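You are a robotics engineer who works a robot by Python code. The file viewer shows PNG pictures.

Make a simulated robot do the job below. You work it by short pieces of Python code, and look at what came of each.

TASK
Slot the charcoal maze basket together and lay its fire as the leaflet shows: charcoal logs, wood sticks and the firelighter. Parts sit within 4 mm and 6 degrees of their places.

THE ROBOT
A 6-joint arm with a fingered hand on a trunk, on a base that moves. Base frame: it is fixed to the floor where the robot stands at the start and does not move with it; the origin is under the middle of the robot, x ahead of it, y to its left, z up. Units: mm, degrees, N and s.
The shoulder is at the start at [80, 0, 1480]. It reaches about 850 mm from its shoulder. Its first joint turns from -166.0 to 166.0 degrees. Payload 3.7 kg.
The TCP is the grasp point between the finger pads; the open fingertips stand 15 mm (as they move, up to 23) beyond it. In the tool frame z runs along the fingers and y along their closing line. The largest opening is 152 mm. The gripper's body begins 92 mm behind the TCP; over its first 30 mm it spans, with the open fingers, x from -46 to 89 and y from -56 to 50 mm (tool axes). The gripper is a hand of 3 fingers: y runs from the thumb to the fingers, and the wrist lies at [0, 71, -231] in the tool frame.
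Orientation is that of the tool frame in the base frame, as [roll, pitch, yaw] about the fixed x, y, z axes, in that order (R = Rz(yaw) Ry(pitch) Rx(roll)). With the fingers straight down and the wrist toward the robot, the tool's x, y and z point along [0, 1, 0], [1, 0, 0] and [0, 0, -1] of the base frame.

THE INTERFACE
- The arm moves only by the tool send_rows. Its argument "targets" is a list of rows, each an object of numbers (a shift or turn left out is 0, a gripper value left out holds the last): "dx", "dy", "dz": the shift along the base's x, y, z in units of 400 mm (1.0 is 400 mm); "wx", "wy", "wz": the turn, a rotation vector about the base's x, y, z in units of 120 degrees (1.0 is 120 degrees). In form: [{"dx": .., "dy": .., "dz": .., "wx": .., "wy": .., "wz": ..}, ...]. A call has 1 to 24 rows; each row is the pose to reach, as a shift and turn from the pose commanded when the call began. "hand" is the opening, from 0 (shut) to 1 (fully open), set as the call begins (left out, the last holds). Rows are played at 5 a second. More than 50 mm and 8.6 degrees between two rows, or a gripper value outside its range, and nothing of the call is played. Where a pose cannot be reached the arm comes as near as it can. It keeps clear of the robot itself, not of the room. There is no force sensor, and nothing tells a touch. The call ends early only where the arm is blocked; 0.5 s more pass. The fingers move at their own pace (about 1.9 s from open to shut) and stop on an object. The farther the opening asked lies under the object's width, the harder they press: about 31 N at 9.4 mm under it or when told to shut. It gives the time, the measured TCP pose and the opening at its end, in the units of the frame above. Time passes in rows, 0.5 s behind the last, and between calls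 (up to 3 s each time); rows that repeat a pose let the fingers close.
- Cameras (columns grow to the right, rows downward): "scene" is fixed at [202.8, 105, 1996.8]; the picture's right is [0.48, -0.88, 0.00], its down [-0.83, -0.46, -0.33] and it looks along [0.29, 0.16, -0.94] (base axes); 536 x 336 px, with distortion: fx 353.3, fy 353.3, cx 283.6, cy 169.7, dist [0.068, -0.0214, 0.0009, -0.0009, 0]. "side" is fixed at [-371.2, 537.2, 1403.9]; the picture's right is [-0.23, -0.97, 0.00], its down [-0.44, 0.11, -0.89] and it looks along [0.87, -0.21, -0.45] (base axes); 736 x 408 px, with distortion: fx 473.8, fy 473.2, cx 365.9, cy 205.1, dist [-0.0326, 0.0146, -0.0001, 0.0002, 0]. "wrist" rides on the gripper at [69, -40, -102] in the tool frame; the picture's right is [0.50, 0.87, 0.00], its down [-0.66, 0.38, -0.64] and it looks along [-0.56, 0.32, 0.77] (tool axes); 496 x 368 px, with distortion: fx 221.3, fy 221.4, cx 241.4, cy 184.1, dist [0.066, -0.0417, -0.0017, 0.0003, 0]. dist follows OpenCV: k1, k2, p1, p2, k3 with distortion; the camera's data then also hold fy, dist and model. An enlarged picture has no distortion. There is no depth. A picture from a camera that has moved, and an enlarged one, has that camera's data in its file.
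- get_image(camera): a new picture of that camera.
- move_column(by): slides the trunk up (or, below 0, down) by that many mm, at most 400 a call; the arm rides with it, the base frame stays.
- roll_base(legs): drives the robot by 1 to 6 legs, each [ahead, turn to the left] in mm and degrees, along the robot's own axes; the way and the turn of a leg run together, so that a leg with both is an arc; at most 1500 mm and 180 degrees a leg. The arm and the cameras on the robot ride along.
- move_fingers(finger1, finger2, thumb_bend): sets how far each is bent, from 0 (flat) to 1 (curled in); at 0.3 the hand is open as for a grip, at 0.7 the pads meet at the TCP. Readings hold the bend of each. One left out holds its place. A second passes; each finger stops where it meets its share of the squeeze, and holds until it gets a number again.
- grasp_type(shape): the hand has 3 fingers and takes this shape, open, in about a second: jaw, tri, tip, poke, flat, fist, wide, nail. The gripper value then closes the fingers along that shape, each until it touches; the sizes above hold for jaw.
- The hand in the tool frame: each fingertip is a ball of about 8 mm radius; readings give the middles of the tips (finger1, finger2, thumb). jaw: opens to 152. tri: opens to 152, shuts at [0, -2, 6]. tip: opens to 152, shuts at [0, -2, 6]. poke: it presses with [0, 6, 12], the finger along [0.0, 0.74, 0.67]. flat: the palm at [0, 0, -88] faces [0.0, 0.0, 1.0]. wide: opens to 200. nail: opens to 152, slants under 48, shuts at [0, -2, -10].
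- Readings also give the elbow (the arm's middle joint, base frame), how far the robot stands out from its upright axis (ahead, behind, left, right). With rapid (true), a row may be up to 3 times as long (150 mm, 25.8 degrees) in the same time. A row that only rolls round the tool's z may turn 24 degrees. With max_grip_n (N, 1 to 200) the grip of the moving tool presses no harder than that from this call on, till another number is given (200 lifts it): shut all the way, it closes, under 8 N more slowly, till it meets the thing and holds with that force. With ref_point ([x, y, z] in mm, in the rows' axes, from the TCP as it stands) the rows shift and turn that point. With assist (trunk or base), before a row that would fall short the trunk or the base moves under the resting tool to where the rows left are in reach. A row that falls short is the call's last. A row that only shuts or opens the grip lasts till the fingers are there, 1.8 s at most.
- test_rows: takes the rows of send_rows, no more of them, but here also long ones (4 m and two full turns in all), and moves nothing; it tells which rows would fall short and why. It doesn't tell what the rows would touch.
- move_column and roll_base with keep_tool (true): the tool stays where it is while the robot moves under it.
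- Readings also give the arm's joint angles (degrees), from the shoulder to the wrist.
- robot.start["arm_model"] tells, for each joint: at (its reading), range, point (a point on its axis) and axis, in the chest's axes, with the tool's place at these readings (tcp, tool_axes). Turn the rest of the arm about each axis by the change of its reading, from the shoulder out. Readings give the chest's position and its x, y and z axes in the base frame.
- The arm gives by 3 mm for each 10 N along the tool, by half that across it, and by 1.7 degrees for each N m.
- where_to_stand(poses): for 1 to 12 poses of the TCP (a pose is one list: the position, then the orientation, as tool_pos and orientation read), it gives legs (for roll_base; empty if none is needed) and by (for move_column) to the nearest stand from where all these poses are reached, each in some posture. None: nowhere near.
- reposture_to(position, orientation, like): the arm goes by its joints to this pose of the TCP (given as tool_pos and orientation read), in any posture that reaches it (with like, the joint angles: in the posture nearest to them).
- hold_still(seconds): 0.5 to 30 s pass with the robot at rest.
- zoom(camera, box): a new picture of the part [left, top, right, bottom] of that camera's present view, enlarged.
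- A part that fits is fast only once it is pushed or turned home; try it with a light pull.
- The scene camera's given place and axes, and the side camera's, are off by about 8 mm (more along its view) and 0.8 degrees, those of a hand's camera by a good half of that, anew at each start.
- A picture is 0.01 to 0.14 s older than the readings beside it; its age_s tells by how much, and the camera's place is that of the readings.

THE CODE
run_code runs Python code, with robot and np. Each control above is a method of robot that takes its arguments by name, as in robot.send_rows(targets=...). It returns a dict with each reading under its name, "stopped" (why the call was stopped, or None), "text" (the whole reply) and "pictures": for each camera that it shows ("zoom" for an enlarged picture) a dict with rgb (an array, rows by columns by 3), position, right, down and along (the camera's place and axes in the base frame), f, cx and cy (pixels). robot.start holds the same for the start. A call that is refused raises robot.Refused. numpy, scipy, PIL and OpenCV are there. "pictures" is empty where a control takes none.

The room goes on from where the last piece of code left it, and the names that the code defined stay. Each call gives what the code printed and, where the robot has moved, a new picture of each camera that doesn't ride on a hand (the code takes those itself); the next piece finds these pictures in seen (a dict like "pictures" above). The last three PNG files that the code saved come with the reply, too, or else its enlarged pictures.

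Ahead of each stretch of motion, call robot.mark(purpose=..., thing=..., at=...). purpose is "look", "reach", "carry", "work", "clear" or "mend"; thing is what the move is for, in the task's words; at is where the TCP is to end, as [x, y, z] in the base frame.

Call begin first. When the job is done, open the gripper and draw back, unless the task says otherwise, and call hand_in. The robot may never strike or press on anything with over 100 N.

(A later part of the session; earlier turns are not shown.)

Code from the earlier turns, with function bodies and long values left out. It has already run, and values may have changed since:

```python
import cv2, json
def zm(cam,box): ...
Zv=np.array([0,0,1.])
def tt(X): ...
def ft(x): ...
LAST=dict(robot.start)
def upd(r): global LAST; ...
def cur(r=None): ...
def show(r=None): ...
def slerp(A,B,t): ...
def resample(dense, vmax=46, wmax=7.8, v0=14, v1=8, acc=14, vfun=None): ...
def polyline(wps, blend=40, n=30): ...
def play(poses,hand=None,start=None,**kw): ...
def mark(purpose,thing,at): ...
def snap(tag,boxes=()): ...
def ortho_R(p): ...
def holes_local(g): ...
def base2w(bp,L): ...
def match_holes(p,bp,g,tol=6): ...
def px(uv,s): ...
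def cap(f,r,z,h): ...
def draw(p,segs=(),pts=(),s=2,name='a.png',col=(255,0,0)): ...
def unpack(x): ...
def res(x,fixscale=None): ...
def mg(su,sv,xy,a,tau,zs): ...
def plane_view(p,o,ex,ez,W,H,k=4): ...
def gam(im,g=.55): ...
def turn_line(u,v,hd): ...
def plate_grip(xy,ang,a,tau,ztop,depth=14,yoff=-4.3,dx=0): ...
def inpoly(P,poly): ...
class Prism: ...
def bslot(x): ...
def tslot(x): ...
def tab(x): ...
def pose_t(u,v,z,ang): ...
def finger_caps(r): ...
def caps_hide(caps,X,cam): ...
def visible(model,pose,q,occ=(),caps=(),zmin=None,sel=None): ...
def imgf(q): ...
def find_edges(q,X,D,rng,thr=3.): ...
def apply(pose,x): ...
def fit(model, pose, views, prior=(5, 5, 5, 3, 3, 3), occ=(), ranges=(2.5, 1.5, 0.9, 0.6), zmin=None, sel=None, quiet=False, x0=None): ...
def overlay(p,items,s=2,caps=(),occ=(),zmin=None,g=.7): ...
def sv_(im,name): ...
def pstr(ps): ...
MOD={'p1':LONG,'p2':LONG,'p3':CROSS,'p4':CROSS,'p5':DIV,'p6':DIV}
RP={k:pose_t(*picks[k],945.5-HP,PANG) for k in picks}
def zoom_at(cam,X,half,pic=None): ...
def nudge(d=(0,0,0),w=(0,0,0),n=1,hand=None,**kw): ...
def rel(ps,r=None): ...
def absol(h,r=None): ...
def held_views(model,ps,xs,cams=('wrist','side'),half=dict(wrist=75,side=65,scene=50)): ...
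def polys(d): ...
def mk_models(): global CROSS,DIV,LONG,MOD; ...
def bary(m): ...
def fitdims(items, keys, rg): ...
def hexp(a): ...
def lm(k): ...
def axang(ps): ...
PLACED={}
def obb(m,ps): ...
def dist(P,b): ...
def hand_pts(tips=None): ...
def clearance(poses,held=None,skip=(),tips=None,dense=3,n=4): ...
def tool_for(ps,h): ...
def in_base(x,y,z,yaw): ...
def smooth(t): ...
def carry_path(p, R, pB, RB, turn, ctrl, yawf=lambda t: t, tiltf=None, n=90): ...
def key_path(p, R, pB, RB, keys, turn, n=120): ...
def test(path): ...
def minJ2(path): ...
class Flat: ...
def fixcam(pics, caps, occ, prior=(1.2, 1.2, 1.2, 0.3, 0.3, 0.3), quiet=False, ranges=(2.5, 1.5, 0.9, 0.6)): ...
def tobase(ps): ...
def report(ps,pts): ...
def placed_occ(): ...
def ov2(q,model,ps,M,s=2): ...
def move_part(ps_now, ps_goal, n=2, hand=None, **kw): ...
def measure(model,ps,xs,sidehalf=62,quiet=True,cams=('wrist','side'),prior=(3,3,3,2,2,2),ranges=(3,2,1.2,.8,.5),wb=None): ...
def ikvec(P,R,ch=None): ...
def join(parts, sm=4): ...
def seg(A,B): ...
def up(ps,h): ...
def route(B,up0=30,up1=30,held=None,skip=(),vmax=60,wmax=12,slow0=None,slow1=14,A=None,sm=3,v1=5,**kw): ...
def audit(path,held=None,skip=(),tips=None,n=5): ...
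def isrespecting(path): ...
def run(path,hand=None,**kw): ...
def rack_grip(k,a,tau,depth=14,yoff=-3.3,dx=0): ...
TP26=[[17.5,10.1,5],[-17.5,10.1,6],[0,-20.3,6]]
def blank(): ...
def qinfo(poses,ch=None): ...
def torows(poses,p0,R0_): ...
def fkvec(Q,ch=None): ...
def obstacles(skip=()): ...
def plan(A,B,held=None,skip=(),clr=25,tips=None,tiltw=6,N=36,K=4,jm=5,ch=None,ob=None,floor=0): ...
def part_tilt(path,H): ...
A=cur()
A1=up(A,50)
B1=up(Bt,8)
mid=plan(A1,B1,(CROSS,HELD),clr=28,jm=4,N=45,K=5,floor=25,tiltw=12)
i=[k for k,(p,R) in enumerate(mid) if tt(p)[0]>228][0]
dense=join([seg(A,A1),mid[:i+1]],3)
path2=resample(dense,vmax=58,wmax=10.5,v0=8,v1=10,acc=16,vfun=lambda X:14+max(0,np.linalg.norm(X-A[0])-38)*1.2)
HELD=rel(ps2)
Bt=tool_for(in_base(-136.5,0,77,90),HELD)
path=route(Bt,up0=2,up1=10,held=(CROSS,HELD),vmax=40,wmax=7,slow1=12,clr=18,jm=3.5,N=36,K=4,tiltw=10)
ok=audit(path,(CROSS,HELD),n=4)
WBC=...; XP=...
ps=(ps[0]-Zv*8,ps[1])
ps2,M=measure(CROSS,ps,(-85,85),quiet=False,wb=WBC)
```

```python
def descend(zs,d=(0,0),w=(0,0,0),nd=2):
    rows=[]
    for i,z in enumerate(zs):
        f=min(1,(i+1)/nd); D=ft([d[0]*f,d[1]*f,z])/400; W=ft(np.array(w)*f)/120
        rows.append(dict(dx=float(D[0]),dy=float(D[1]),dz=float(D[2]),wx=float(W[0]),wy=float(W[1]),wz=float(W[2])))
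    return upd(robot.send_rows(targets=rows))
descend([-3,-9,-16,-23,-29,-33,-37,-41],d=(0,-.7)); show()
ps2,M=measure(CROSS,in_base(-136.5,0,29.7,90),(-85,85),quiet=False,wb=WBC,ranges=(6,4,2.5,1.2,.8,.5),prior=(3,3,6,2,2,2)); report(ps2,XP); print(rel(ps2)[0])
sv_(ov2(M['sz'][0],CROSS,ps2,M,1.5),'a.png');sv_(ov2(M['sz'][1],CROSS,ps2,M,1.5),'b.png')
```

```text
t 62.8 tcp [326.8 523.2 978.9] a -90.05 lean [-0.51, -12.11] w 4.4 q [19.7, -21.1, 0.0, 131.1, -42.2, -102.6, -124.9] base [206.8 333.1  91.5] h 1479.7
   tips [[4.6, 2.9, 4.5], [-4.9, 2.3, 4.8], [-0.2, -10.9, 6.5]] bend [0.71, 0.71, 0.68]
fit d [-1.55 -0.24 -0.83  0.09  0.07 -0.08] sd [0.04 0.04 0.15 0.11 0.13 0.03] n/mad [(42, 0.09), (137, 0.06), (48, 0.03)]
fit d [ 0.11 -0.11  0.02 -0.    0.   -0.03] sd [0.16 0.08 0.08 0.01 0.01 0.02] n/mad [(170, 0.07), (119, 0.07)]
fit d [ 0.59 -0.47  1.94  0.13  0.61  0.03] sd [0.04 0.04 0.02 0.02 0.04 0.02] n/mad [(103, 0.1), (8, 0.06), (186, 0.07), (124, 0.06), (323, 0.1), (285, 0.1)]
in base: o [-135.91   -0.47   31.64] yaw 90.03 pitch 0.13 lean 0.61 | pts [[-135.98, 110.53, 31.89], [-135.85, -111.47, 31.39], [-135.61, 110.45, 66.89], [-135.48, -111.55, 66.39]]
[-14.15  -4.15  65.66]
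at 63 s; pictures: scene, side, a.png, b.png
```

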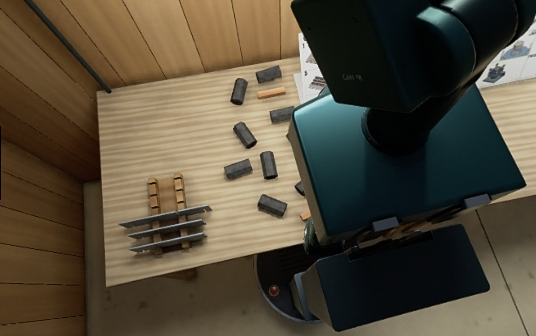

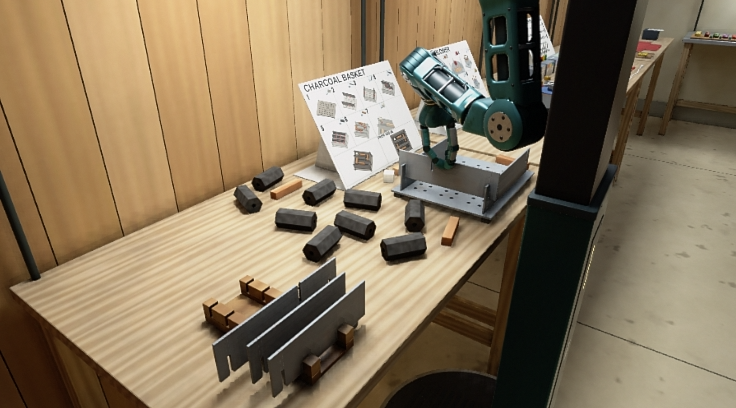

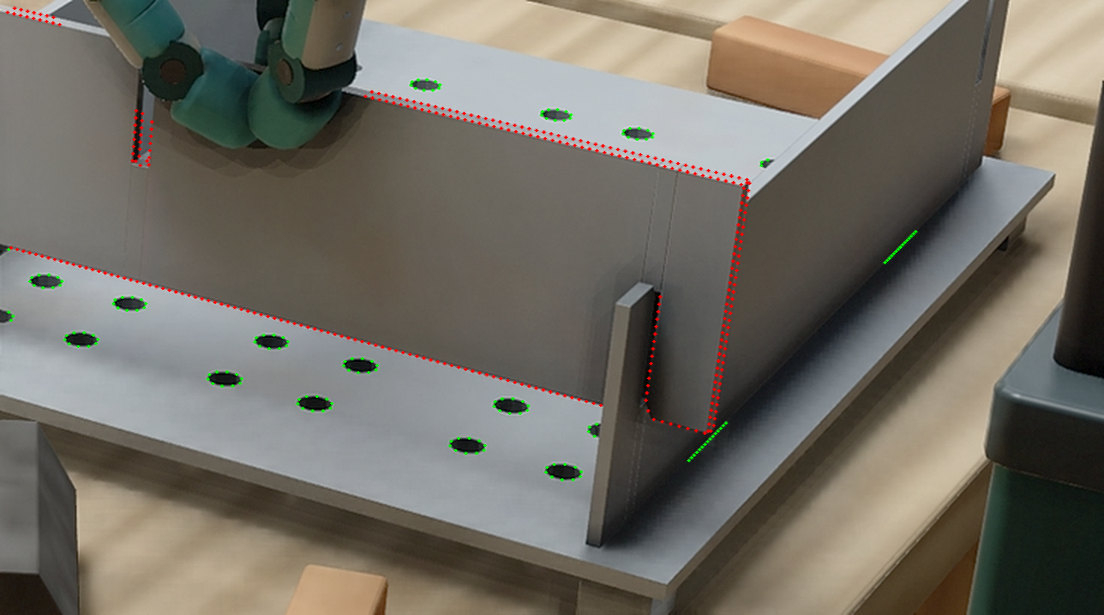

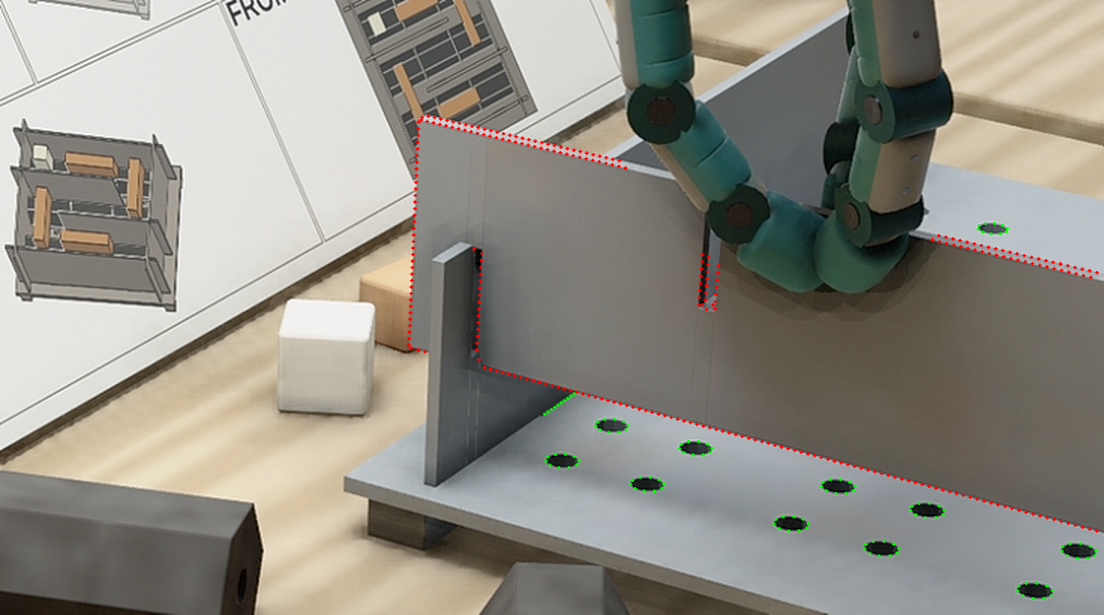

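```python
descend([-1,-4,-9,-15,-21,-26,-29,-31.5],d=(-.8,.1),nd=1); show()
ps2,M=measure(CROSS,in_base(-136.5,0,0,90),(-85,85),quiet=False,wb=WBC,ranges=(6,4,2.5,1.2,.8,.5),prior=(3,3,6,2,2,2)); report(ps2,XP); print(rel(ps2)[0])
sv_(ov2(M['sz'][0],CROSS,ps2,M,1.5),'a.png')
```

```text
t 64.3 tcp [325.3 523.1 954.3] a -90.15 lean [-0.53, -12.11] w 4.4 q [19.2, -21.8, 0.0, 126.0, -41.6, -98.6, -120.6] base [207.1 333.1  91.5] h 1479.6
   tips [[4.6, 2.9, 4.5], [-4.9, 2.3, 4.8], [-0.2, -10.9, 6.5]] bend [0.71, 0.71, 0.68]
fit d [-1.09 -0.68  0.57  0.1   0.01  0.09] sd [0.05 0.05 0.16 0.1  0.1  0.03] n/mad [(36, 0.06), (91, 0.08), (56, 0.05), (5, 0.03)]
fit d [ 0.07 -0.16  0.01  0.    0.   -0.01] sd [0.18 0.08 0.08 0.01 0.01 0.03] n/mad [(133, 0.07), (76, 0.11)]
fit d [-0.12  0.33  5.98  0.09  0.14 -0.12] sd [0.04 0.04 0.02 0.02 0.04 0.02] n/mad [(103, 0.03), (8, 0.02), (171, 0.03), (97, 0.04), (299, 0.08), (290, 0.08)]
in base: o [-136.62    0.33    5.98] yaw 89.88 pitch 0.09 lean 0.14 | pts [[-136.38, 111.33, 6.15], [-136.86, -110.67, 5.8], [-136.3, 111.28, 41.15], [-136.77, -110.72, 40.8]]
[-15.25  -4.86  66.51]
at 64 s; pictures: scene, side, a.png
```

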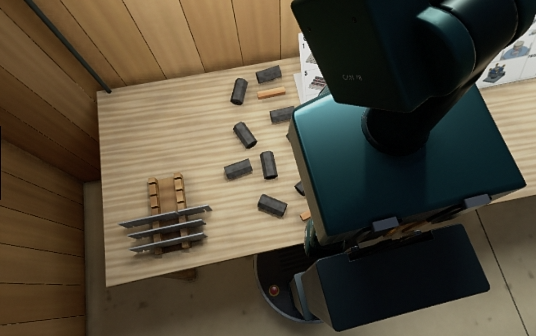

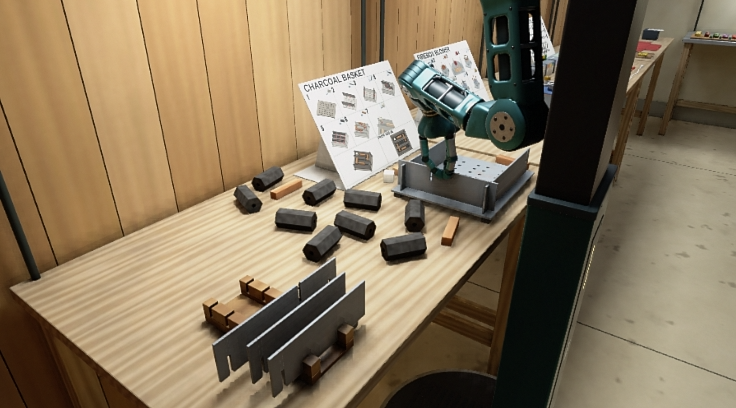

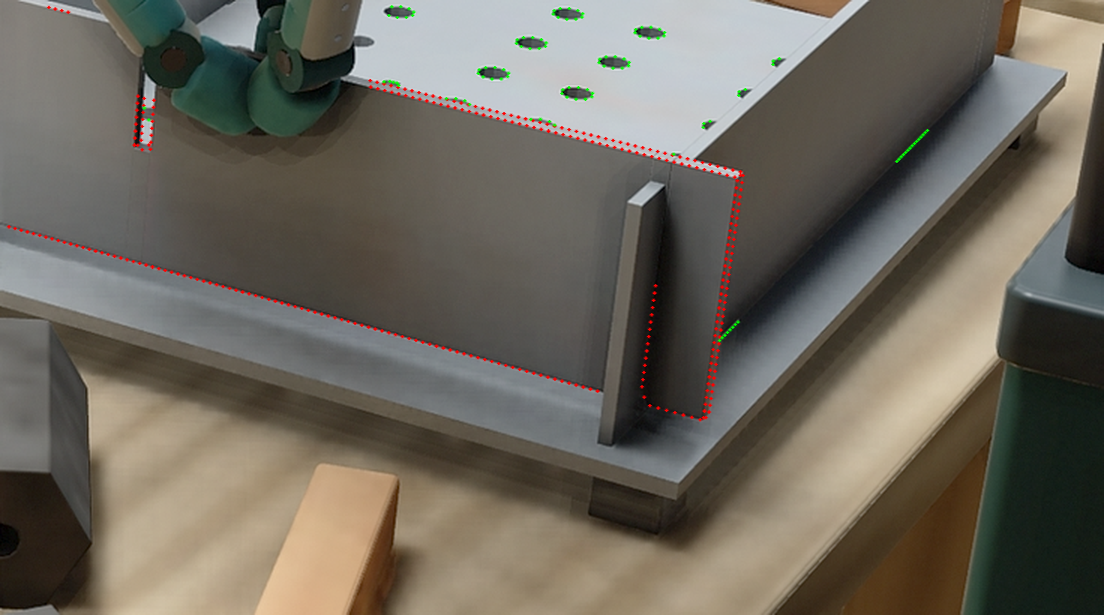

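```python
print(LAST['text'][:260]); print(LAST['text'][-200:])
p,R=cur(); print(robot.test_rows(targets=torows([(p-Zv*k,R) for k in(2,4,7)],p,R))['text'])
```

```text
time: 64.3
tool_pos: [606.9, 105.6, 954.3]
orientation: [179.5, -12.2, -138.4]
width: 4.4
shape: jaw
bend: [0.71, 0.71, 0.68]
fingertips: [[4.6, 2.9, 4.5], [-4.9, 2.3, 4.8], [-0.2, -10.9, 6.5]]
joint angles: [19.2, -21.8, 0.0, 126.0, -41.6, -98.6, -120.6]
elbo
x, y, heading: [381.9, 63.4, 43.3]
stands out: [292.0, 268.0, 304.0, 304.0]
chest position: [386.4, 67.3, 1479.6]
chest axes: [[0.7285, 0.6851, -0.0002], [-0.6851, 0.7285, 0.0002], [0.0003, 0.0, 1.0]]
would fall short: row 2, 3 (row 2: the arm would meet the robot's body; short by 3.0 mm and 0.0 degrees; the last pose is in reach with the trunk moved by -50.0 mm; with assist the robot looks for a place from which the rows are in reach)
fingertips at the last pose, as now bent (base frame): [[601.0, 104.0, 944.0], [608.0, 110.0, 942.0], [613.0, 97.0, 942.0]]
at 64 s; pictures: scene, side
```

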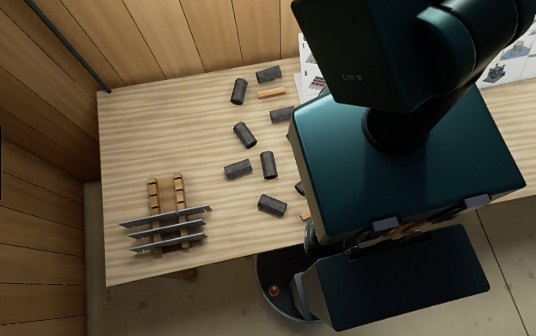

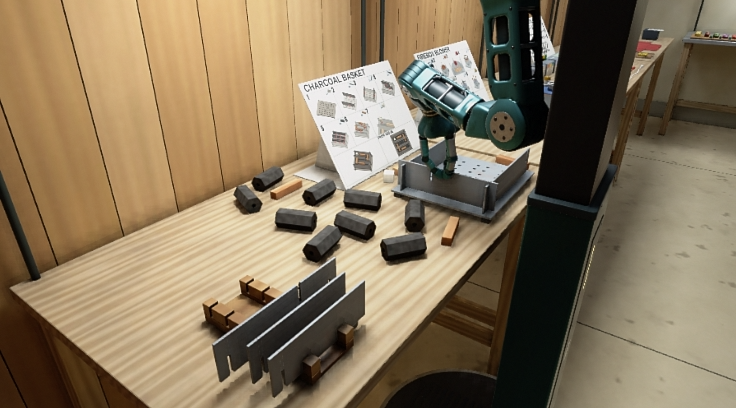

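```python
upd(robot.move_column(by=-7)); show()
ps2,M=measure(CROSS,in_base(-136.5,0,0,90),(-85,85),wb=WBC,ranges=(4,2.5,1.2,.8,.5),prior=(3,3,6,2,2,2)); report(ps2,XP); print(rel(ps2)[0])
if tobase(ps2)[0][2]<1:
    mark('clear','cross wall 1',cur()[0]+Zv*45); nudge(hand=30/152)
    ps2,M=measure(CROSS,in_base(-136.5,0,0,90),(-85,85),wb=WBC,ranges=(2.5,1.2,.8,.5)); report(ps2,XP)
sv_(ov2(M['sz'][0],CROSS,ps2,M,1.5),'a.png')
```

```text
t 65.0 tcp [324.4 522.1 947.5] a -90.15 lean [-0.53, -12.2] w 4.4 q [19.3, -21.9, 0.0, 126.4, -41.6, -98.9, -120.9] base [208.4 332.8  91.5] h 1472.2
   tips [[4.6, 2.9, 4.5], [-4.9, 2.3, 4.8], [-0.1, -11.0, 4.6]] bend [0.71, 0.71, 0.68]
in base: o [-136.67   -0.6     0.04] yaw 89.89 pitch -0.03 lean 0.03 | pts [[-136.45, 110.4, -0.01], [-136.88, -111.6, 0.09], [-136.44, 110.42, 34.99], [-136.86, -111.58, 35.09]]
[-15.3   -5.74  65.61]
in base: o [-136.77   -0.55    0.  ] yaw 89.88 pitch -0.02 lean 0.07 | pts [[-136.54, 110.45, -0.03], [-137.0, -111.55, 0.03], [-136.5, 110.46, 34.97], [-136.96, -111.54, 35.03]]
at 66 s; pictures: scene, side, a.png
```

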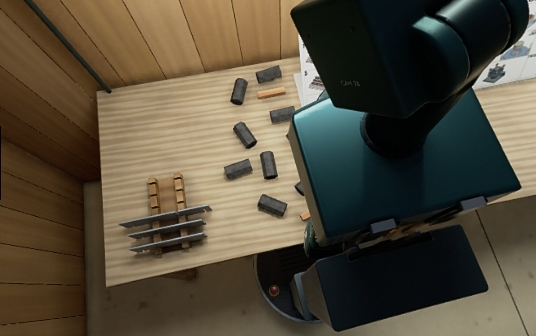

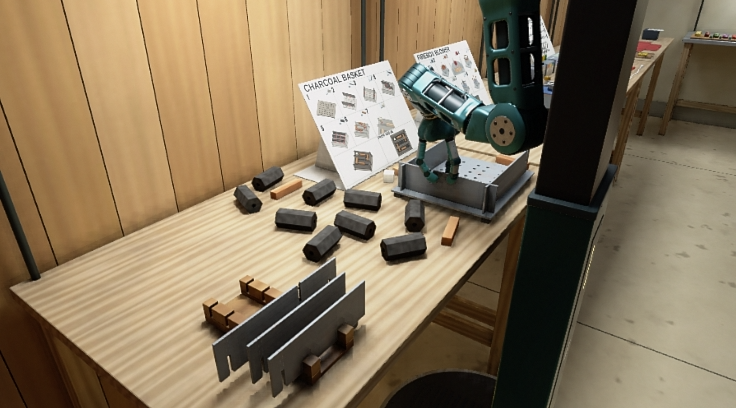

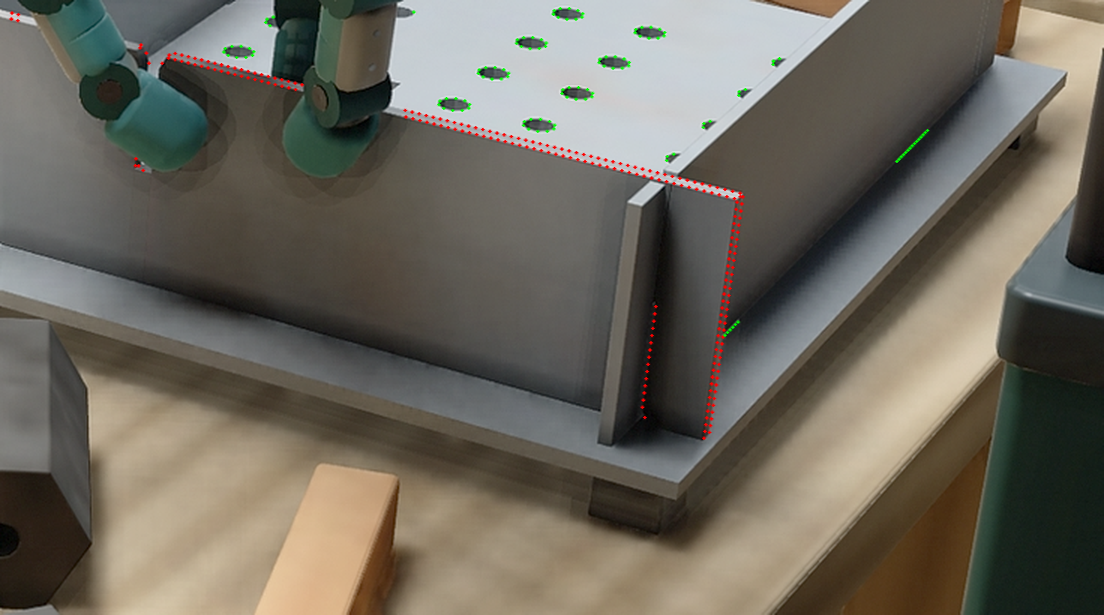

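```python
PLACED['left']=(CROSS,in_base(-136.7,-.5,0,90))
for tau in(0,10,15):
    G=rack_grip('p4',0,tau,depth=21); H=(G[1].T@(RP['p4'][0]-G[0]),G[1].T@RP['p4'][1])
    print('tau',tau,'pick',qinfo([G,up(G,30),up(G,50)]),'| place',qinfo([tool_for(in_base(136.5,0,z,-90),H) for z in(0,40,85)]),clearance([G],tips=TP26,dense=1,n=3))
G4=rack_grip('p4',0,10,depth=21,yoff=-3.5)
path=route(G4,up0=40,up1=52,vmax=72,wmax=14,slow0=16,slow1=12); audit(path,tips=TP26)
```

```text
tau 0 pick m 16.8 J2  26.4 J6  -98.2 J7  -94.8 D 544 | place m  8.2 J2   7.4 J6  -83.1 J7 -159.7 D 459 [(2.7, 'hand', 'p4', 0), (4.0, 'hand', 'p5', 0), (18.4, 'hand', 'rack', 0)]
tau 10 pick m 14.6 J2  34.9 J6 -100.4 J7  -95.4 D 580 | place m  8.3 J2  10.0 J6  -85.2 J7 -156.3 D 473 [(2.7, 'hand', 'p4', 0), (2.7, 'hand', 'p5', 0), (15.2, 'hand', 'rack', 0)]
tau 15 pick m 14.8 J2  39.8 J6 -100.2 J7  -92.9 D 599 | place m  8.3 J2  11.5 J6  -86.0 J7 -154.9 D 483 [(1.4, 'hand', 'p5', 0), (2.7, 'hand', 'p4', 0), (13.6, 'hand', 'rack', 0)]
17 rows; margin/jump [5.0, 17.2] J2min -21.7 max lean 12 | every row is in reach
    [(2.5, 'hand', 'p5', 16), (2.9, 'hand', 'p4', 15), (3.4, 'hand', 'left', 0), (15.2, 'hand', 'rack', 16), (37.1, 'hand', 'LF', 7)]
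at 66 s; pictures: scene, side
```

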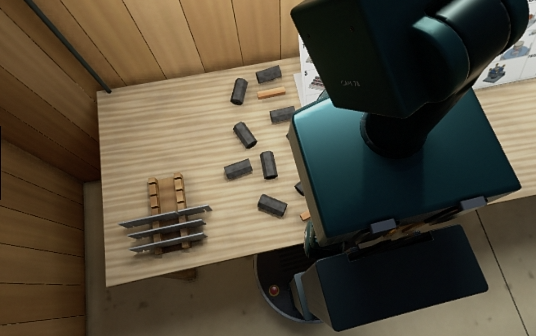

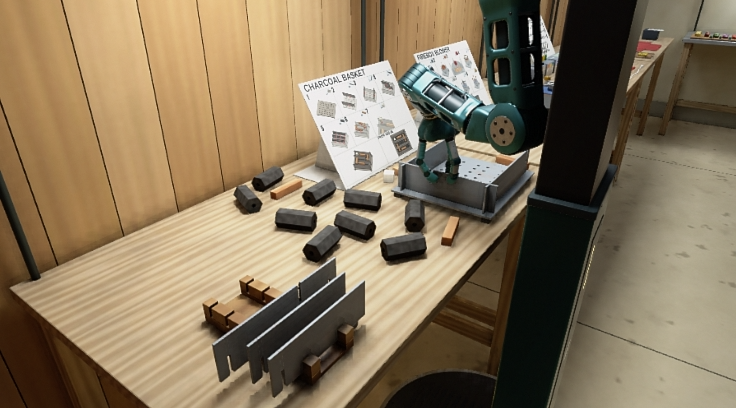

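```python
G4=rack_grip('p4',0,0,depth=22,yoff=-3.6,dx=-.3)
path=route(G4,up0=40,up1=54,vmax=70,wmax=13,slow0=16,slow1=12)
if audit(path,tips=TP26):
    mark('reach','cross wall 2',G4[0]); run(path,hand=26/152); show(); print(tt(G4[0]))
    v=snap('p4_open'); z=zm('wrist',[170,90,330,210]); sv_(overlay(z,[(MOD[k],RP[k]) for k in RP],caps=finger_caps(LAST),s=1.5),'a.png')
    z=zoom_at('side',G4[0],70); sv_(cv2.resize(gam(z['rgb'],.6),None,fx=1.5,fy=1.5,interpolation=cv2.INTER_CUBIC),'b.png')
```

```text
17 rows; margin/jump [5.1, 17.5] J2min -21.7 max lean 12 | every row is in reach
    [(3.0, 'hand', 'p4', 15), (3.4, 'hand', 'left', 0), (3.6, 'hand', 'p5', 16), (17.4, 'hand', 'rack', 16), (42.4, 'hand', 'p6', 16)]
t 70.3 tcp [-238.6  518.3  931.1] a -1.15 lean [0.5, -0.11] w 24.2 q [-84.0, 26.8, 0.0, 66.1, -39.8, -90.2, -94.8] base [208.2 332.7  91.5] h 1472.6
   tips [[18.0, 11.0, 5.7], [-17.9, 10.0, 6.1], [-0.5, -21.7, 5.8]] bend [0.63, 0.63, 0.64]
[-238.5   518.59  930.12]
at 70 s; pictures: scene, side, a.png, b.png
```

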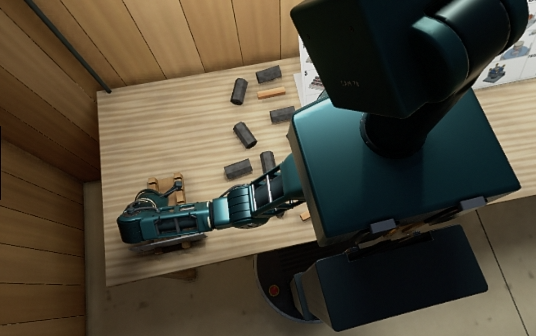

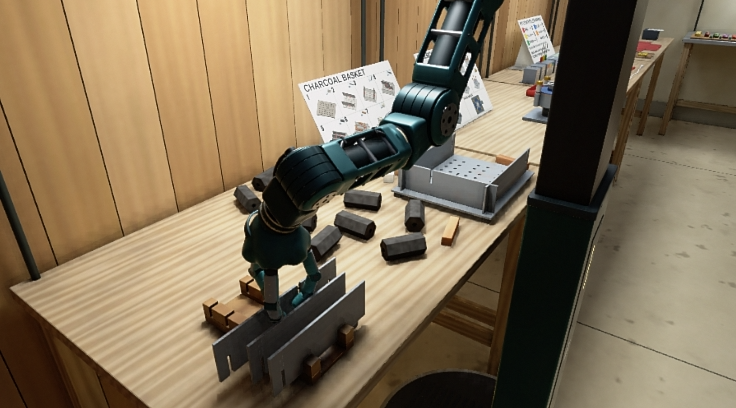

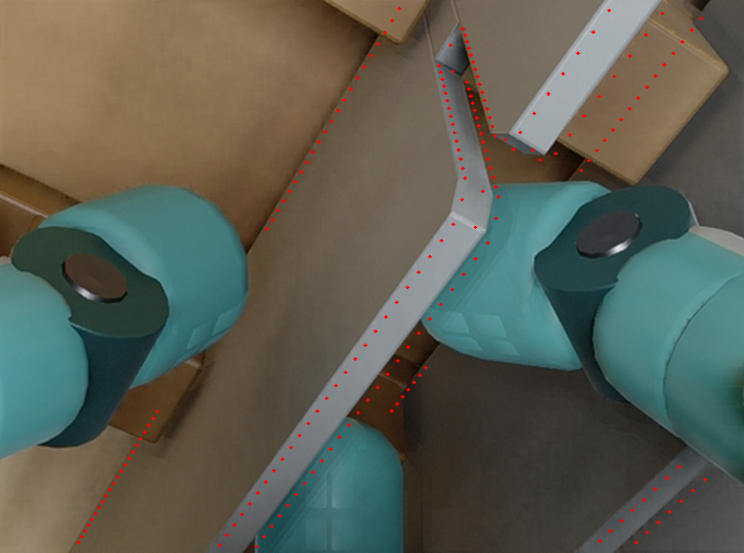

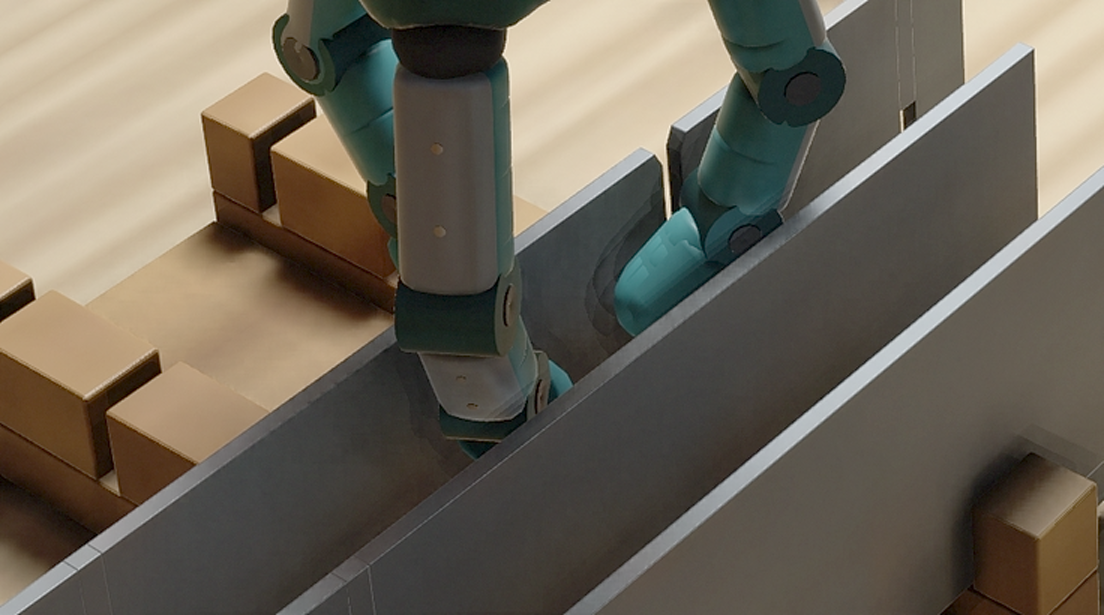

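```python
nudge(hand=0); show()
HELD=rel(RP['p4']); ps0=RP.pop('p4'); print(HELD[0])
Bt=tool_for(in_base(136.5,0,84,-90),HELD)
path=route(Bt,up0=52,up1=14,held=(CROSS,HELD),vmax=62,wmax=10,slow0=14,slow1=16,clr=32,jm=5,N=45,K=5,floor=25,tiltw=12)
ok=audit(path,(CROSS,HELD),n=7); print(part_tilt(path,HELD)); print([tt(p).round().tolist() for p,R in path])
```

```text
t 72.0 tcp [-238.2  518.6  930.6] a -0.95 lean [0.4, -0.11] w 3.3 q [-84.0, 26.7, 0.0, 66.1, -39.8, -90.2, -94.8] base [207.6 332.9  91.5] h 1472.0
   tips [[5.5, 3.3, 4.3], [-5.0, 2.9, 5.0], [0.5, -11.4, 6.0]] bend [0.71, 0.71, 0.69]
[-0.43 -4.1  53.97]
21 rows; margin/jump [8.0, 13.7] J2min -2.3 max lean 1 | every row is in reach
    [(-15.9, 'part', 'rack', 0), (8.7, 'hand', 'p5', 0), (14.2, 'part', 'front', 20), (14.4, 'part', 'back', 20), (20.6, 'part', 'table', 0), (22.4, 'hand', 'rack', 0), (31.7, 'part', 'LE', 5)]
[0, 0, 0, 0, 0, 0, 0, 0, 0, 0, 0, 0, 0, 0, 0, 0, 0, 0, 0, 0, 0]
[[-238.0, 519.0, 944.0], [-238.0, 519.0, 958.0], [-238.0, 519.0, 973.0], [-221.0, 541.0, 983.0], [-184.0, 583.0, 985.0], [-139.0, 626.0, 986.0], [-91.0, 665.0, 986.0], [-39.0, 699.0, 987.0], [17.0, 724.0, 989.0], [77.0, 737.0, 995.0], [137.0, 735.0, 1007.0], [196.0, 722.0, 1021.0], [253.0, 702.0, 1034.0], [309.0, 678.0, 1044.0], [364.0, 651.0, 1050.0], [419.0, 623.0, 1051.0], [474.0, 595.0, 1048.0], [529.0, 567.0, 1042.0], [571.0, 543.0, 1036.0], [595.0, 526.0, 1030.0], [599.0, 523.0, 1018.0]]
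at 72 s; pictures: scene, side
```

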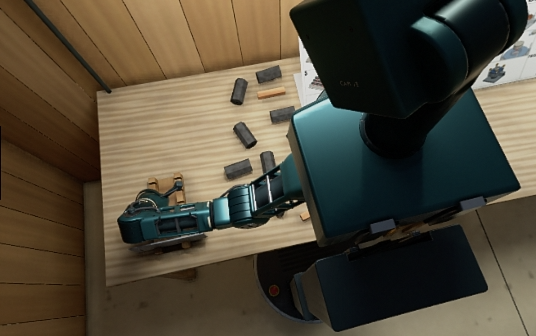

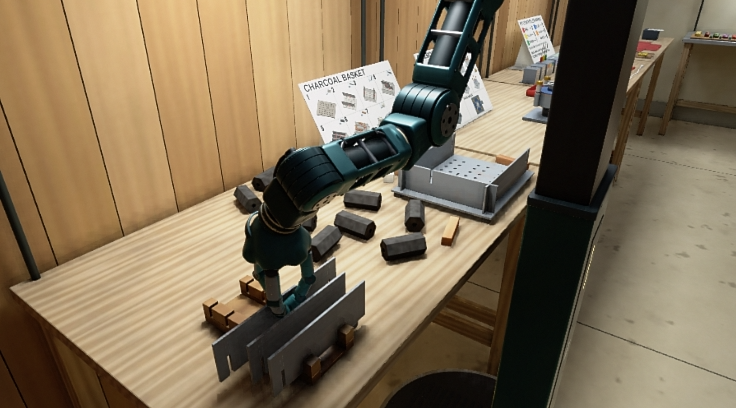

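```python
path=route(Bt,up0=56,up1=14,held=(CROSS,HELD),vmax=53,wmax=9,slow0=13,slow1=16,clr=32,jm=5,N=45,K=5,floor=25,tiltw=12,sm=4)
if audit(path,(CROSS,HELD),n=7) and len(path)<=24:
    mark('carry','cross wall 2',Bt[0]-Zv*84); run(path); show()
    WBR=[[200,0,370,126],[290,20,470,154],[326,100,496,226],[120,170,290,296],[130,230,300,356],[250,200,420,326]]
    ps=absol(HELD); ps2,M=measure(CROSS,ps,(-85,85),quiet=False,wb=WBR,ranges=(6,4,2.5,1.2,.8,.5),prior=(3,3,6,2,2,2)); report(ps2,XP); print(rel(ps2)[0])
    sv_(overlay(M['v']['full'],[(CROSS,ps2)],caps=M['caps'],s=1.5),'a.png');sv_(ov2(M['sz'][1],CROSS,ps2,M,1.5),'b.png')
```

```text
24 rows; margin/jump [7.9, 11.2] J2min -3.1 max lean 1 | every row is in reach
    [(-16.2, 'part', 'rack', 0), (8.7, 'hand', 'p5', 0), (14.2, 'part', 'front', 23), (14.4, 'part', 'back', 23), (20.2, 'part', 'table', 0), (22.1, 'hand', 'rack', 0), (31.8, 'part', 'left', 14)]
t 77.2 tcp [ 598.1  522.4 1020. ] a -90.05 lean [-0.4, -0.5] w 3.1 q [72.6, 11.2, 0.0, 110.4, -12.3, -83.6, -164.0] base [208.6 332.7  91.5] h 1472.0
   tips [[5.5, 3.3, 4.3], [-5.0, 2.9, 5.0], [0.5, -11.4, 6.0]] bend [0.72, 0.71, 0.69]
fit d [-1.14 -0.33 -0.61 -0.14 -0.07  0.02] sd [0.08 0.02 0.11 0.05 0.04 0.02] n/mad [(72, 0.03), (226, 0.05), (166, 0.05), (13, 0.14), (5, 0.24)]
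fit d [-0.01 -0.05 -0.01  0.    0.   -0.01] sd [0.21 0.17 0.08 0.01 0.01 0.05] n/mad [(31, 0.06)]
fit d [ 0.74  1.82 -0.06  0.35  0.75  0.45] sd [0.04 0.03 0.02 0.02 0.04 0.01] n/mad [(129, 0.05), (35, 0.05), (229, 0.07), (136, 0.08), (302, 0.07), (360, 0.06)]
in base: o [136.27   0.65  85.88] yaw -89.47 pitch -0.22 lean -0.91 | pts [[137.3, -110.34, 85.45], [135.24, 111.64, 86.32], [137.86, -110.48, 120.44], [135.8, 111.51, 121.32]]
[-2.25 -4.84 54.01]
at 77 s; pictures: scene, side, a.png, b.png
```

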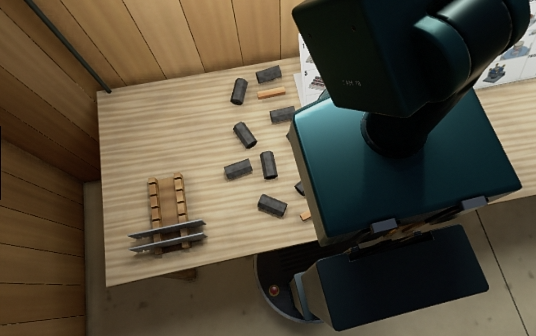

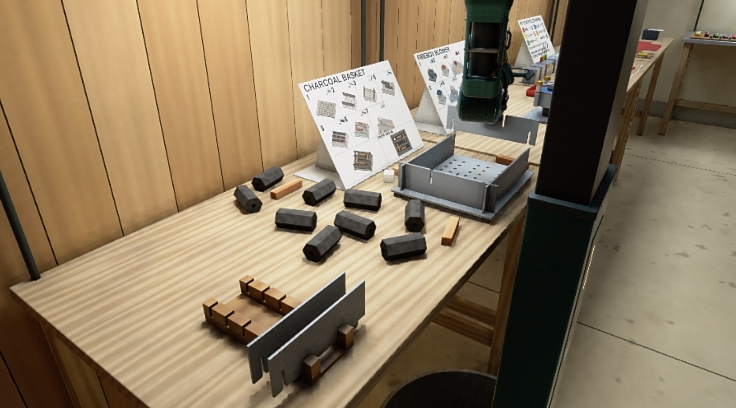

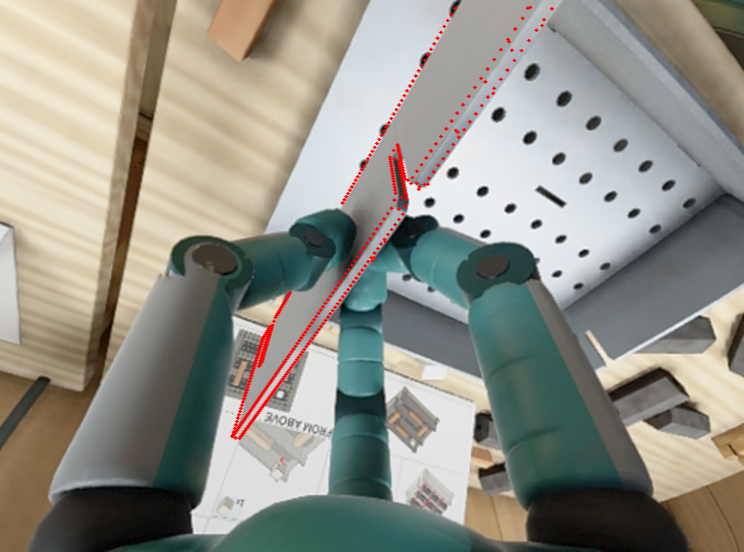

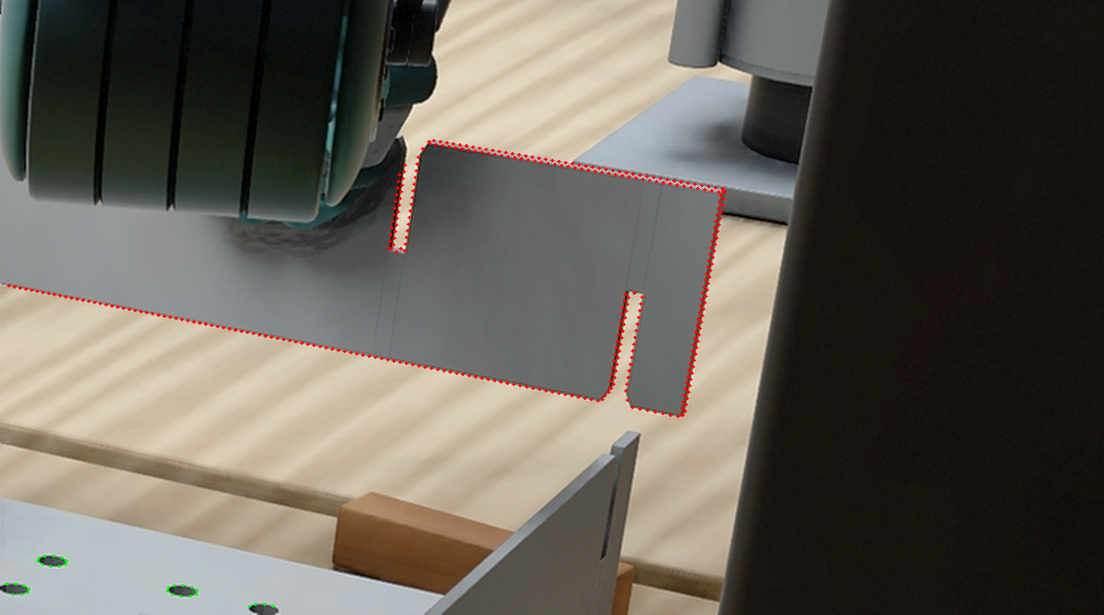

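```python
def lower_to(ps_now,goal,zs,nd=2):
    # rigid correction in the first rows, then down through the heights zs (above the goal)
    p,R=cur(); dR=goal[1]@ps_now[1].T; pB=goal[0]+dR@(p-ps_now[0]); RB=dR@R; poses=[]
    for i,z in enumerate(zs):
        f=min(1,(i+1)/nd); X=p+(pB-p)*f; X[2]=pB[2]+z; poses.append((X,slerp(R,RB,f)))
    return play(poses)
goal=in_base(136.45,-.4,0,-90)
lower_to(ps2,goal,[81,74,64,54,46,40,37]); 
ps2,M=measure(CROSS,(goal[0]+Zv*37,goal[1]),(-85,85),wb=WBR,ranges=(4,2.5,1.2,.8,.5),prior=(3,3,6,2,2,2)); report(ps2,XP)
b=tobase(ps2); e=[(b[0]+b[1]@np.array(q,float)) for q in XP[:2]]
if max(abs(x[0]-136.45) for x in e)<1.8 and abs(b[0][1]+.4)<1.5:
    lower_to(ps2,goal,[34,30,25,18,11,5,1,-1],nd=1); show()
    ps2,M=measure(CROSS,goal,(-85,85),wb=WBR,ranges=(5,2.5,1.2,.8,.5),prior=(3,3,6,2,2,2)); report(ps2,XP)
sv_(ov2(M['sz'][1],CROSS,ps2,M,1.5),'b.png')
```

```text
in base: o [136.44   0.01  35.9 ] yaw -89.96 pitch 0.25 lean -0.25 | pts [[136.52, -110.99, 36.39], [136.36, 111.01, 35.42], [136.68, -110.84, 71.39], [136.52, 111.16, 70.42]]
t 80.8 tcp [598.5 522.5 934.7] a -90.55 lean [0.8, -0.21] w 3.1 q [72.1, 6.6, 0.0, 96.8, -14.5, -65.0, -158.6] base [208.8 332.2  91.5] h 1472.1
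   tips [[5.5, 3.3, 4.3], [-5.0, 2.9, 5.0], [0.5, -11.4, 6.0]] bend [0.72, 0.71, 0.69]
in base: o [136.91   0.41   0.03] yaw -89.95 pitch 0.03 lean 0.17 | pts [[137.0, -110.59, 0.09], [136.81, 111.41, -0.04], [136.9, -110.57, 35.09], [136.7, 111.43, 34.96]]
at 81 s; pictures: scene, side, b.png
```

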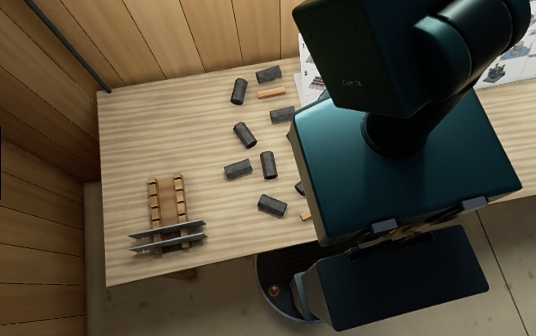

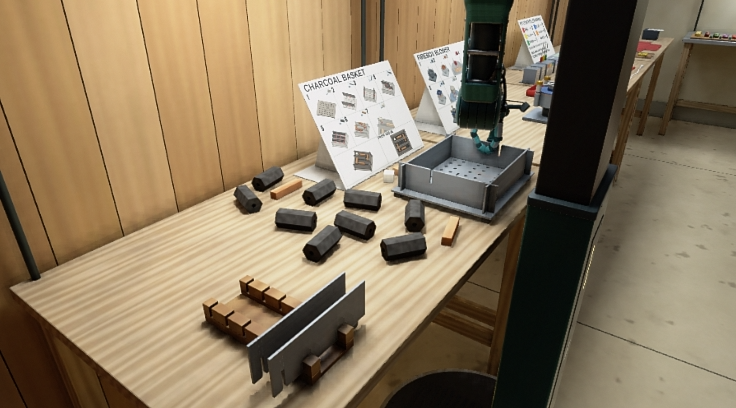

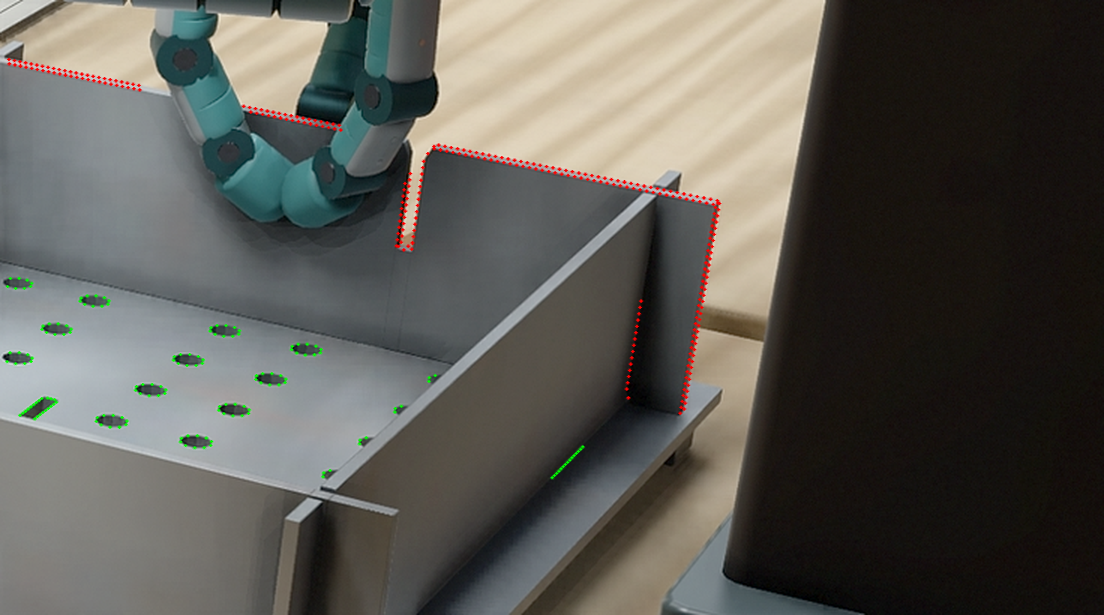

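```python
mark('clear','cross wall 2',cur()[0]+Zv*50); nudge(hand=28/152)
PLACED['right']=(CROSS,in_base(136.8,.2,0,-90))
for tau in(10,15,20):
    G=rack_grip('p6',180,tau,depth=21,dx=2.4); H=(G[1].T@(RP['p6'][0]-G[0]),G[1].T@RP['p6'][1])
    print('tau',tau,'pick',qinfo([G,up(G,30),up(G,55)]),'| place',qinfo([tool_for(in_base(50.5,-37,z,180),H) for z in(0,40,90)]),clearance([G],tips=TP26,dense=1,n=3))
G6=rack_grip('p6',180,15,depth=21,yoff=-3.6,dx=2.4)
path=route(G6,up0=50,up1=54,vmax=74,wmax=13,slow0=16,slow1=12,tiltw=2); audit(path,tips=TP26); print([tt(p).round().tolist() for p,R in path])
```

```text
tau 10 pick m 10.2 J2  19.9 J6 -104.8 J7   77.3 D 519 | place m  6.4 J2  -4.8 J6 -108.6 J7   93.1 D 410 [(2.2, 'hand', 'p6', 0), (3.1, 'hand', 'p5', 0), (15.2, 'hand', 'rack', 0)]
tau 15 pick m 12.9 J2  16.3 J6 -102.1 J7   74.3 D 506 | place m 10.7 J2  -8.3 J6 -104.3 J7   89.2 D 401 [(1.9, 'hand', 'p5', 0), (2.1, 'hand', 'p6', 0), (13.6, 'hand', 'rack', 0)]
tau 20 pick m 16.0 J2  13.0 J6  -99.0 J7   70.7 D 496 | place m 15.6 J2 -11.7 J6  -99.4 J7   84.9 D 394 [(0.8, 'hand', 'p5', 0), (2.1, 'hand', 'p6', 0), (12.0, 'hand', 'rack', 0)]
26 rows; margin/jump [4.9, 19.9] J2min 7.1 max lean 53 | every row is in reach
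    [(1.6, 'hand', 'p5', 25), (2.4, 'hand', 'p6', 25), (3.0, 'hand', 'right', 0), (13.6, 'hand', 'rack', 25), (21.5, 'hand', 'leaflet', 10)]
[[599.0, 522.0, 947.0], [599.0, 522.0, 962.0], [597.0, 527.0, 982.0], [582.0, 569.0, 993.0], [554.0, 627.0, 1012.0], [516.0, 683.0, 1037.0], [473.0, 734.0, 1064.0], [423.0, 779.0, 1090.0], [366.0, 818.0, 1113.0], [303.0, 849.0, 1127.0], [234.0, 868.0, 1125.0], [166.0, 870.0, 1100.0], [109.0, 855.0, 1059.0], [57.0, 829.0, 1017.0], [3.0, 795.0, 982.0], [-57.0, 759.0, 966.0], [-116.0, 719.0, 970.0], [-168.0, 671.0, 985.0], [-208.0, 612.0, 998.0], [-231.0, 544.0, 1000.0], [-237.0, 482.0, 992.0], [-236.0, 448.0, 981.0], [-235.0, 446.0, 965.0], [-235.0, 446.0, 953.0], [-235.0, 446.0, 942.0], [-235.0, 446.0, 931.0]]
at 83 s; pictures: scene, side
```

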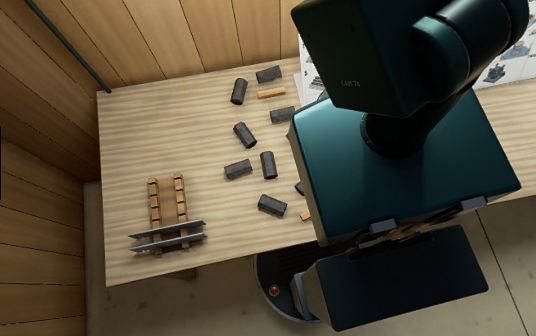

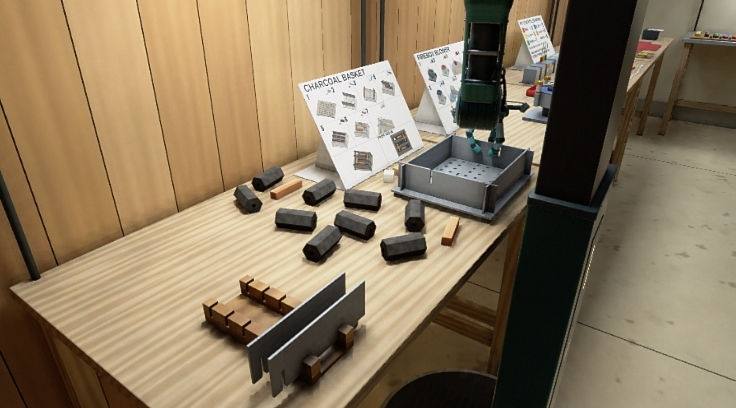

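```python
_obst2=obstacles
def fat(ob):
    ob=dict(ob); c,R,h=ob['leaflet']; ob['leaflet']=(c,R,h+np.array([25,25,25.])); return ob
G6=rack_grip('p6',180,15,depth=20,yoff=-3.3,dx=2.4)
path=route(G6,up0=50,up1=54,vmax=78,wmax=14,slow0=17,slow1=13,tiltw=7,ob=fat(obstacles()),floor=40,K=5,N=44); ok=audit(path,tips=TP26,n=6); print([tt(p).round().tolist() for p,R in path])
if ok and len(path)<=24:
    mark('reach','front divider',G6[0]); run(path,hand=26/152); show(); print(tt(G6[0]))
    v=snap('p6_open'); z=zm('wrist',[170,90,330,210]); sv_(overlay(z,[(MOD[k],RP[k]) for k in RP],caps=finger_caps(LAST),s=1.5),'a.png')
```

```text
25 rows; margin/jump [4.8, 20.9] J2min 1.0 max lean 29 | every row is in reach
    [(2.1, 'hand', 'p5', 24), (2.2, 'hand', 'p6', 24), (3.0, 'hand', 'right', 0), (14.6, 'hand', 'rack', 24), (24.3, 'hand', 'left', 7), (29.8, 'hand', 'LC', 10)]
[[599.0, 522.0, 947.0], [599.0, 522.0, 964.0], [594.0, 531.0, 988.0], [563.0, 572.0, 1009.0], [506.0, 617.0, 1015.0], [437.0, 651.0, 1007.0], [365.0, 675.0, 992.0], [293.0, 699.0, 975.0], [225.0, 734.0, 960.0], [159.0, 774.0, 952.0], [92.0, 813.0, 950.0], [30.0, 840.0, 952.0], [-19.0, 848.0, 953.0], [-60.0, 840.0, 952.0], [-95.0, 816.0, 950.0], [-127.0, 776.0, 949.0], [-162.0, 713.0, 960.0], [-193.0, 646.0, 983.0], [-218.0, 574.0, 999.0], [-232.0, 504.0, 996.0], [-235.0, 456.0, 988.0], [-235.0, 446.0, 969.0], [-235.0, 445.0, 956.0], [-235.0, 445.0, 944.0], [-235.0, 445.0, 932.0]]
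at 83 s; pictures: scene, side
```

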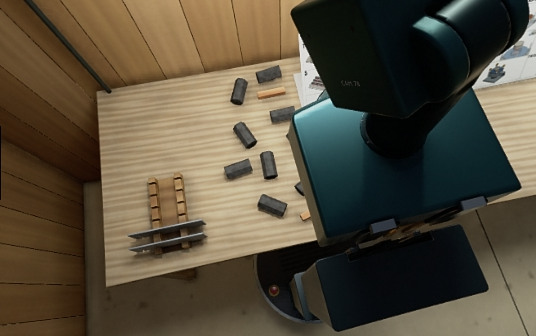

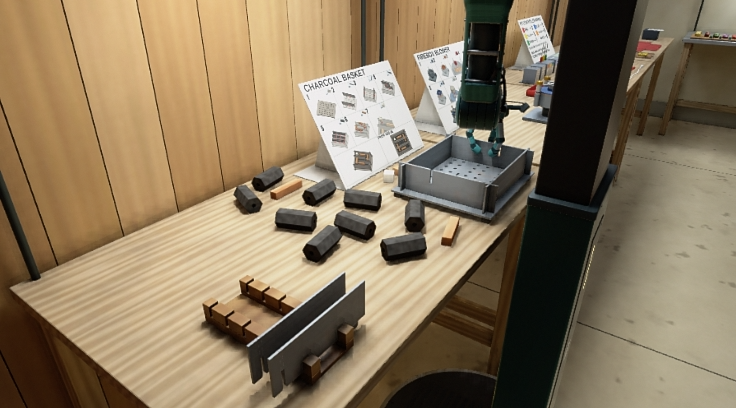

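```python
def route(B,up0=30,up1=30,held=None,skip=(),vmax=60,wmax=12,slow0=None,slow1=14,A=None,sm=3,v1=5,pre=None,post=None,**kw):
    A=A or cur(); A1=up(pre[-1] if pre else A,up0);B1=up(B,up1)
    first=[polyline([A]+pre+[A1],blend=2,n=8)] if pre else [seg(A,A1)]
    dense=join(first+[plan(A1,B1,held,skip,**kw),seg(B1,B)],sm)
    for k in np.arange(1,1.35,.03):
        def vf(X):
            v=vmax*k
            if slow1: v=min(v,slow1+max(0,np.linalg.norm(X-B[0])-up1*.7)*1.2)
            if slow0: v=min(v,slow0+max(0,np.linalg.norm(X-A[0])-up0*.7)*1.2)
            return v
        path=resample(dense,vmax=vmax*k,wmax=wmax*k,v0=10,v1=v1,acc=18,vfun=vf)
        if len(path)<=24: break
    return path
path=route(G6,up0=50,up1=54,vmax=76,wmax=14,slow0=17,slow1=13,tiltw=6,ob=fat(obstacles()),floor=50,K=5,N=44,clr=30); ok=audit(path,tips=TP26,n=6)
if ok and len(path)<=24:
    mark('reach','front divider',G6[0]); run(path,hand=26/152); show(); print(tt(G6[0]))
    v=snap('p6_open'); z=zm('wrist',[170,90,330,210]); sv_(overlay(z,[(MOD[k],RP[k]) for k in RP],caps=finger_caps(LAST),s=1.5),'a.png')
```

```text
24 rows; margin/jump [4.8, 20.0] J2min -0.8 max lean 38 | every row is in reach
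    [(2.1, 'hand', 'p5', 23), (2.2, 'hand', 'p6', 23), (3.0, 'hand', 'right', 0), (14.6, 'hand', 'rack', 23), (30.9, 'hand', 'left', 7), (41.1, 'hand', 'base', 0)]
t 88.1 tcp [-238.   445.4  932.8] a 179.35 lean [-14.92, 0.17] w 25.8 q [-73.3, 16.7, 0.0, 80.9, 42.4, -93.9, 74.5] base [206.9 332.   91.5] h 1472.4
   tips [[18.7, 10.8, 6.3], [-18.2, 10.7, 6.5], [-0.3, -21.5, 5.8]] bend [0.63, 0.63, 0.63]
[-235.44  445.48  931.94]
at 88 s; pictures: scene, side, a.png
```

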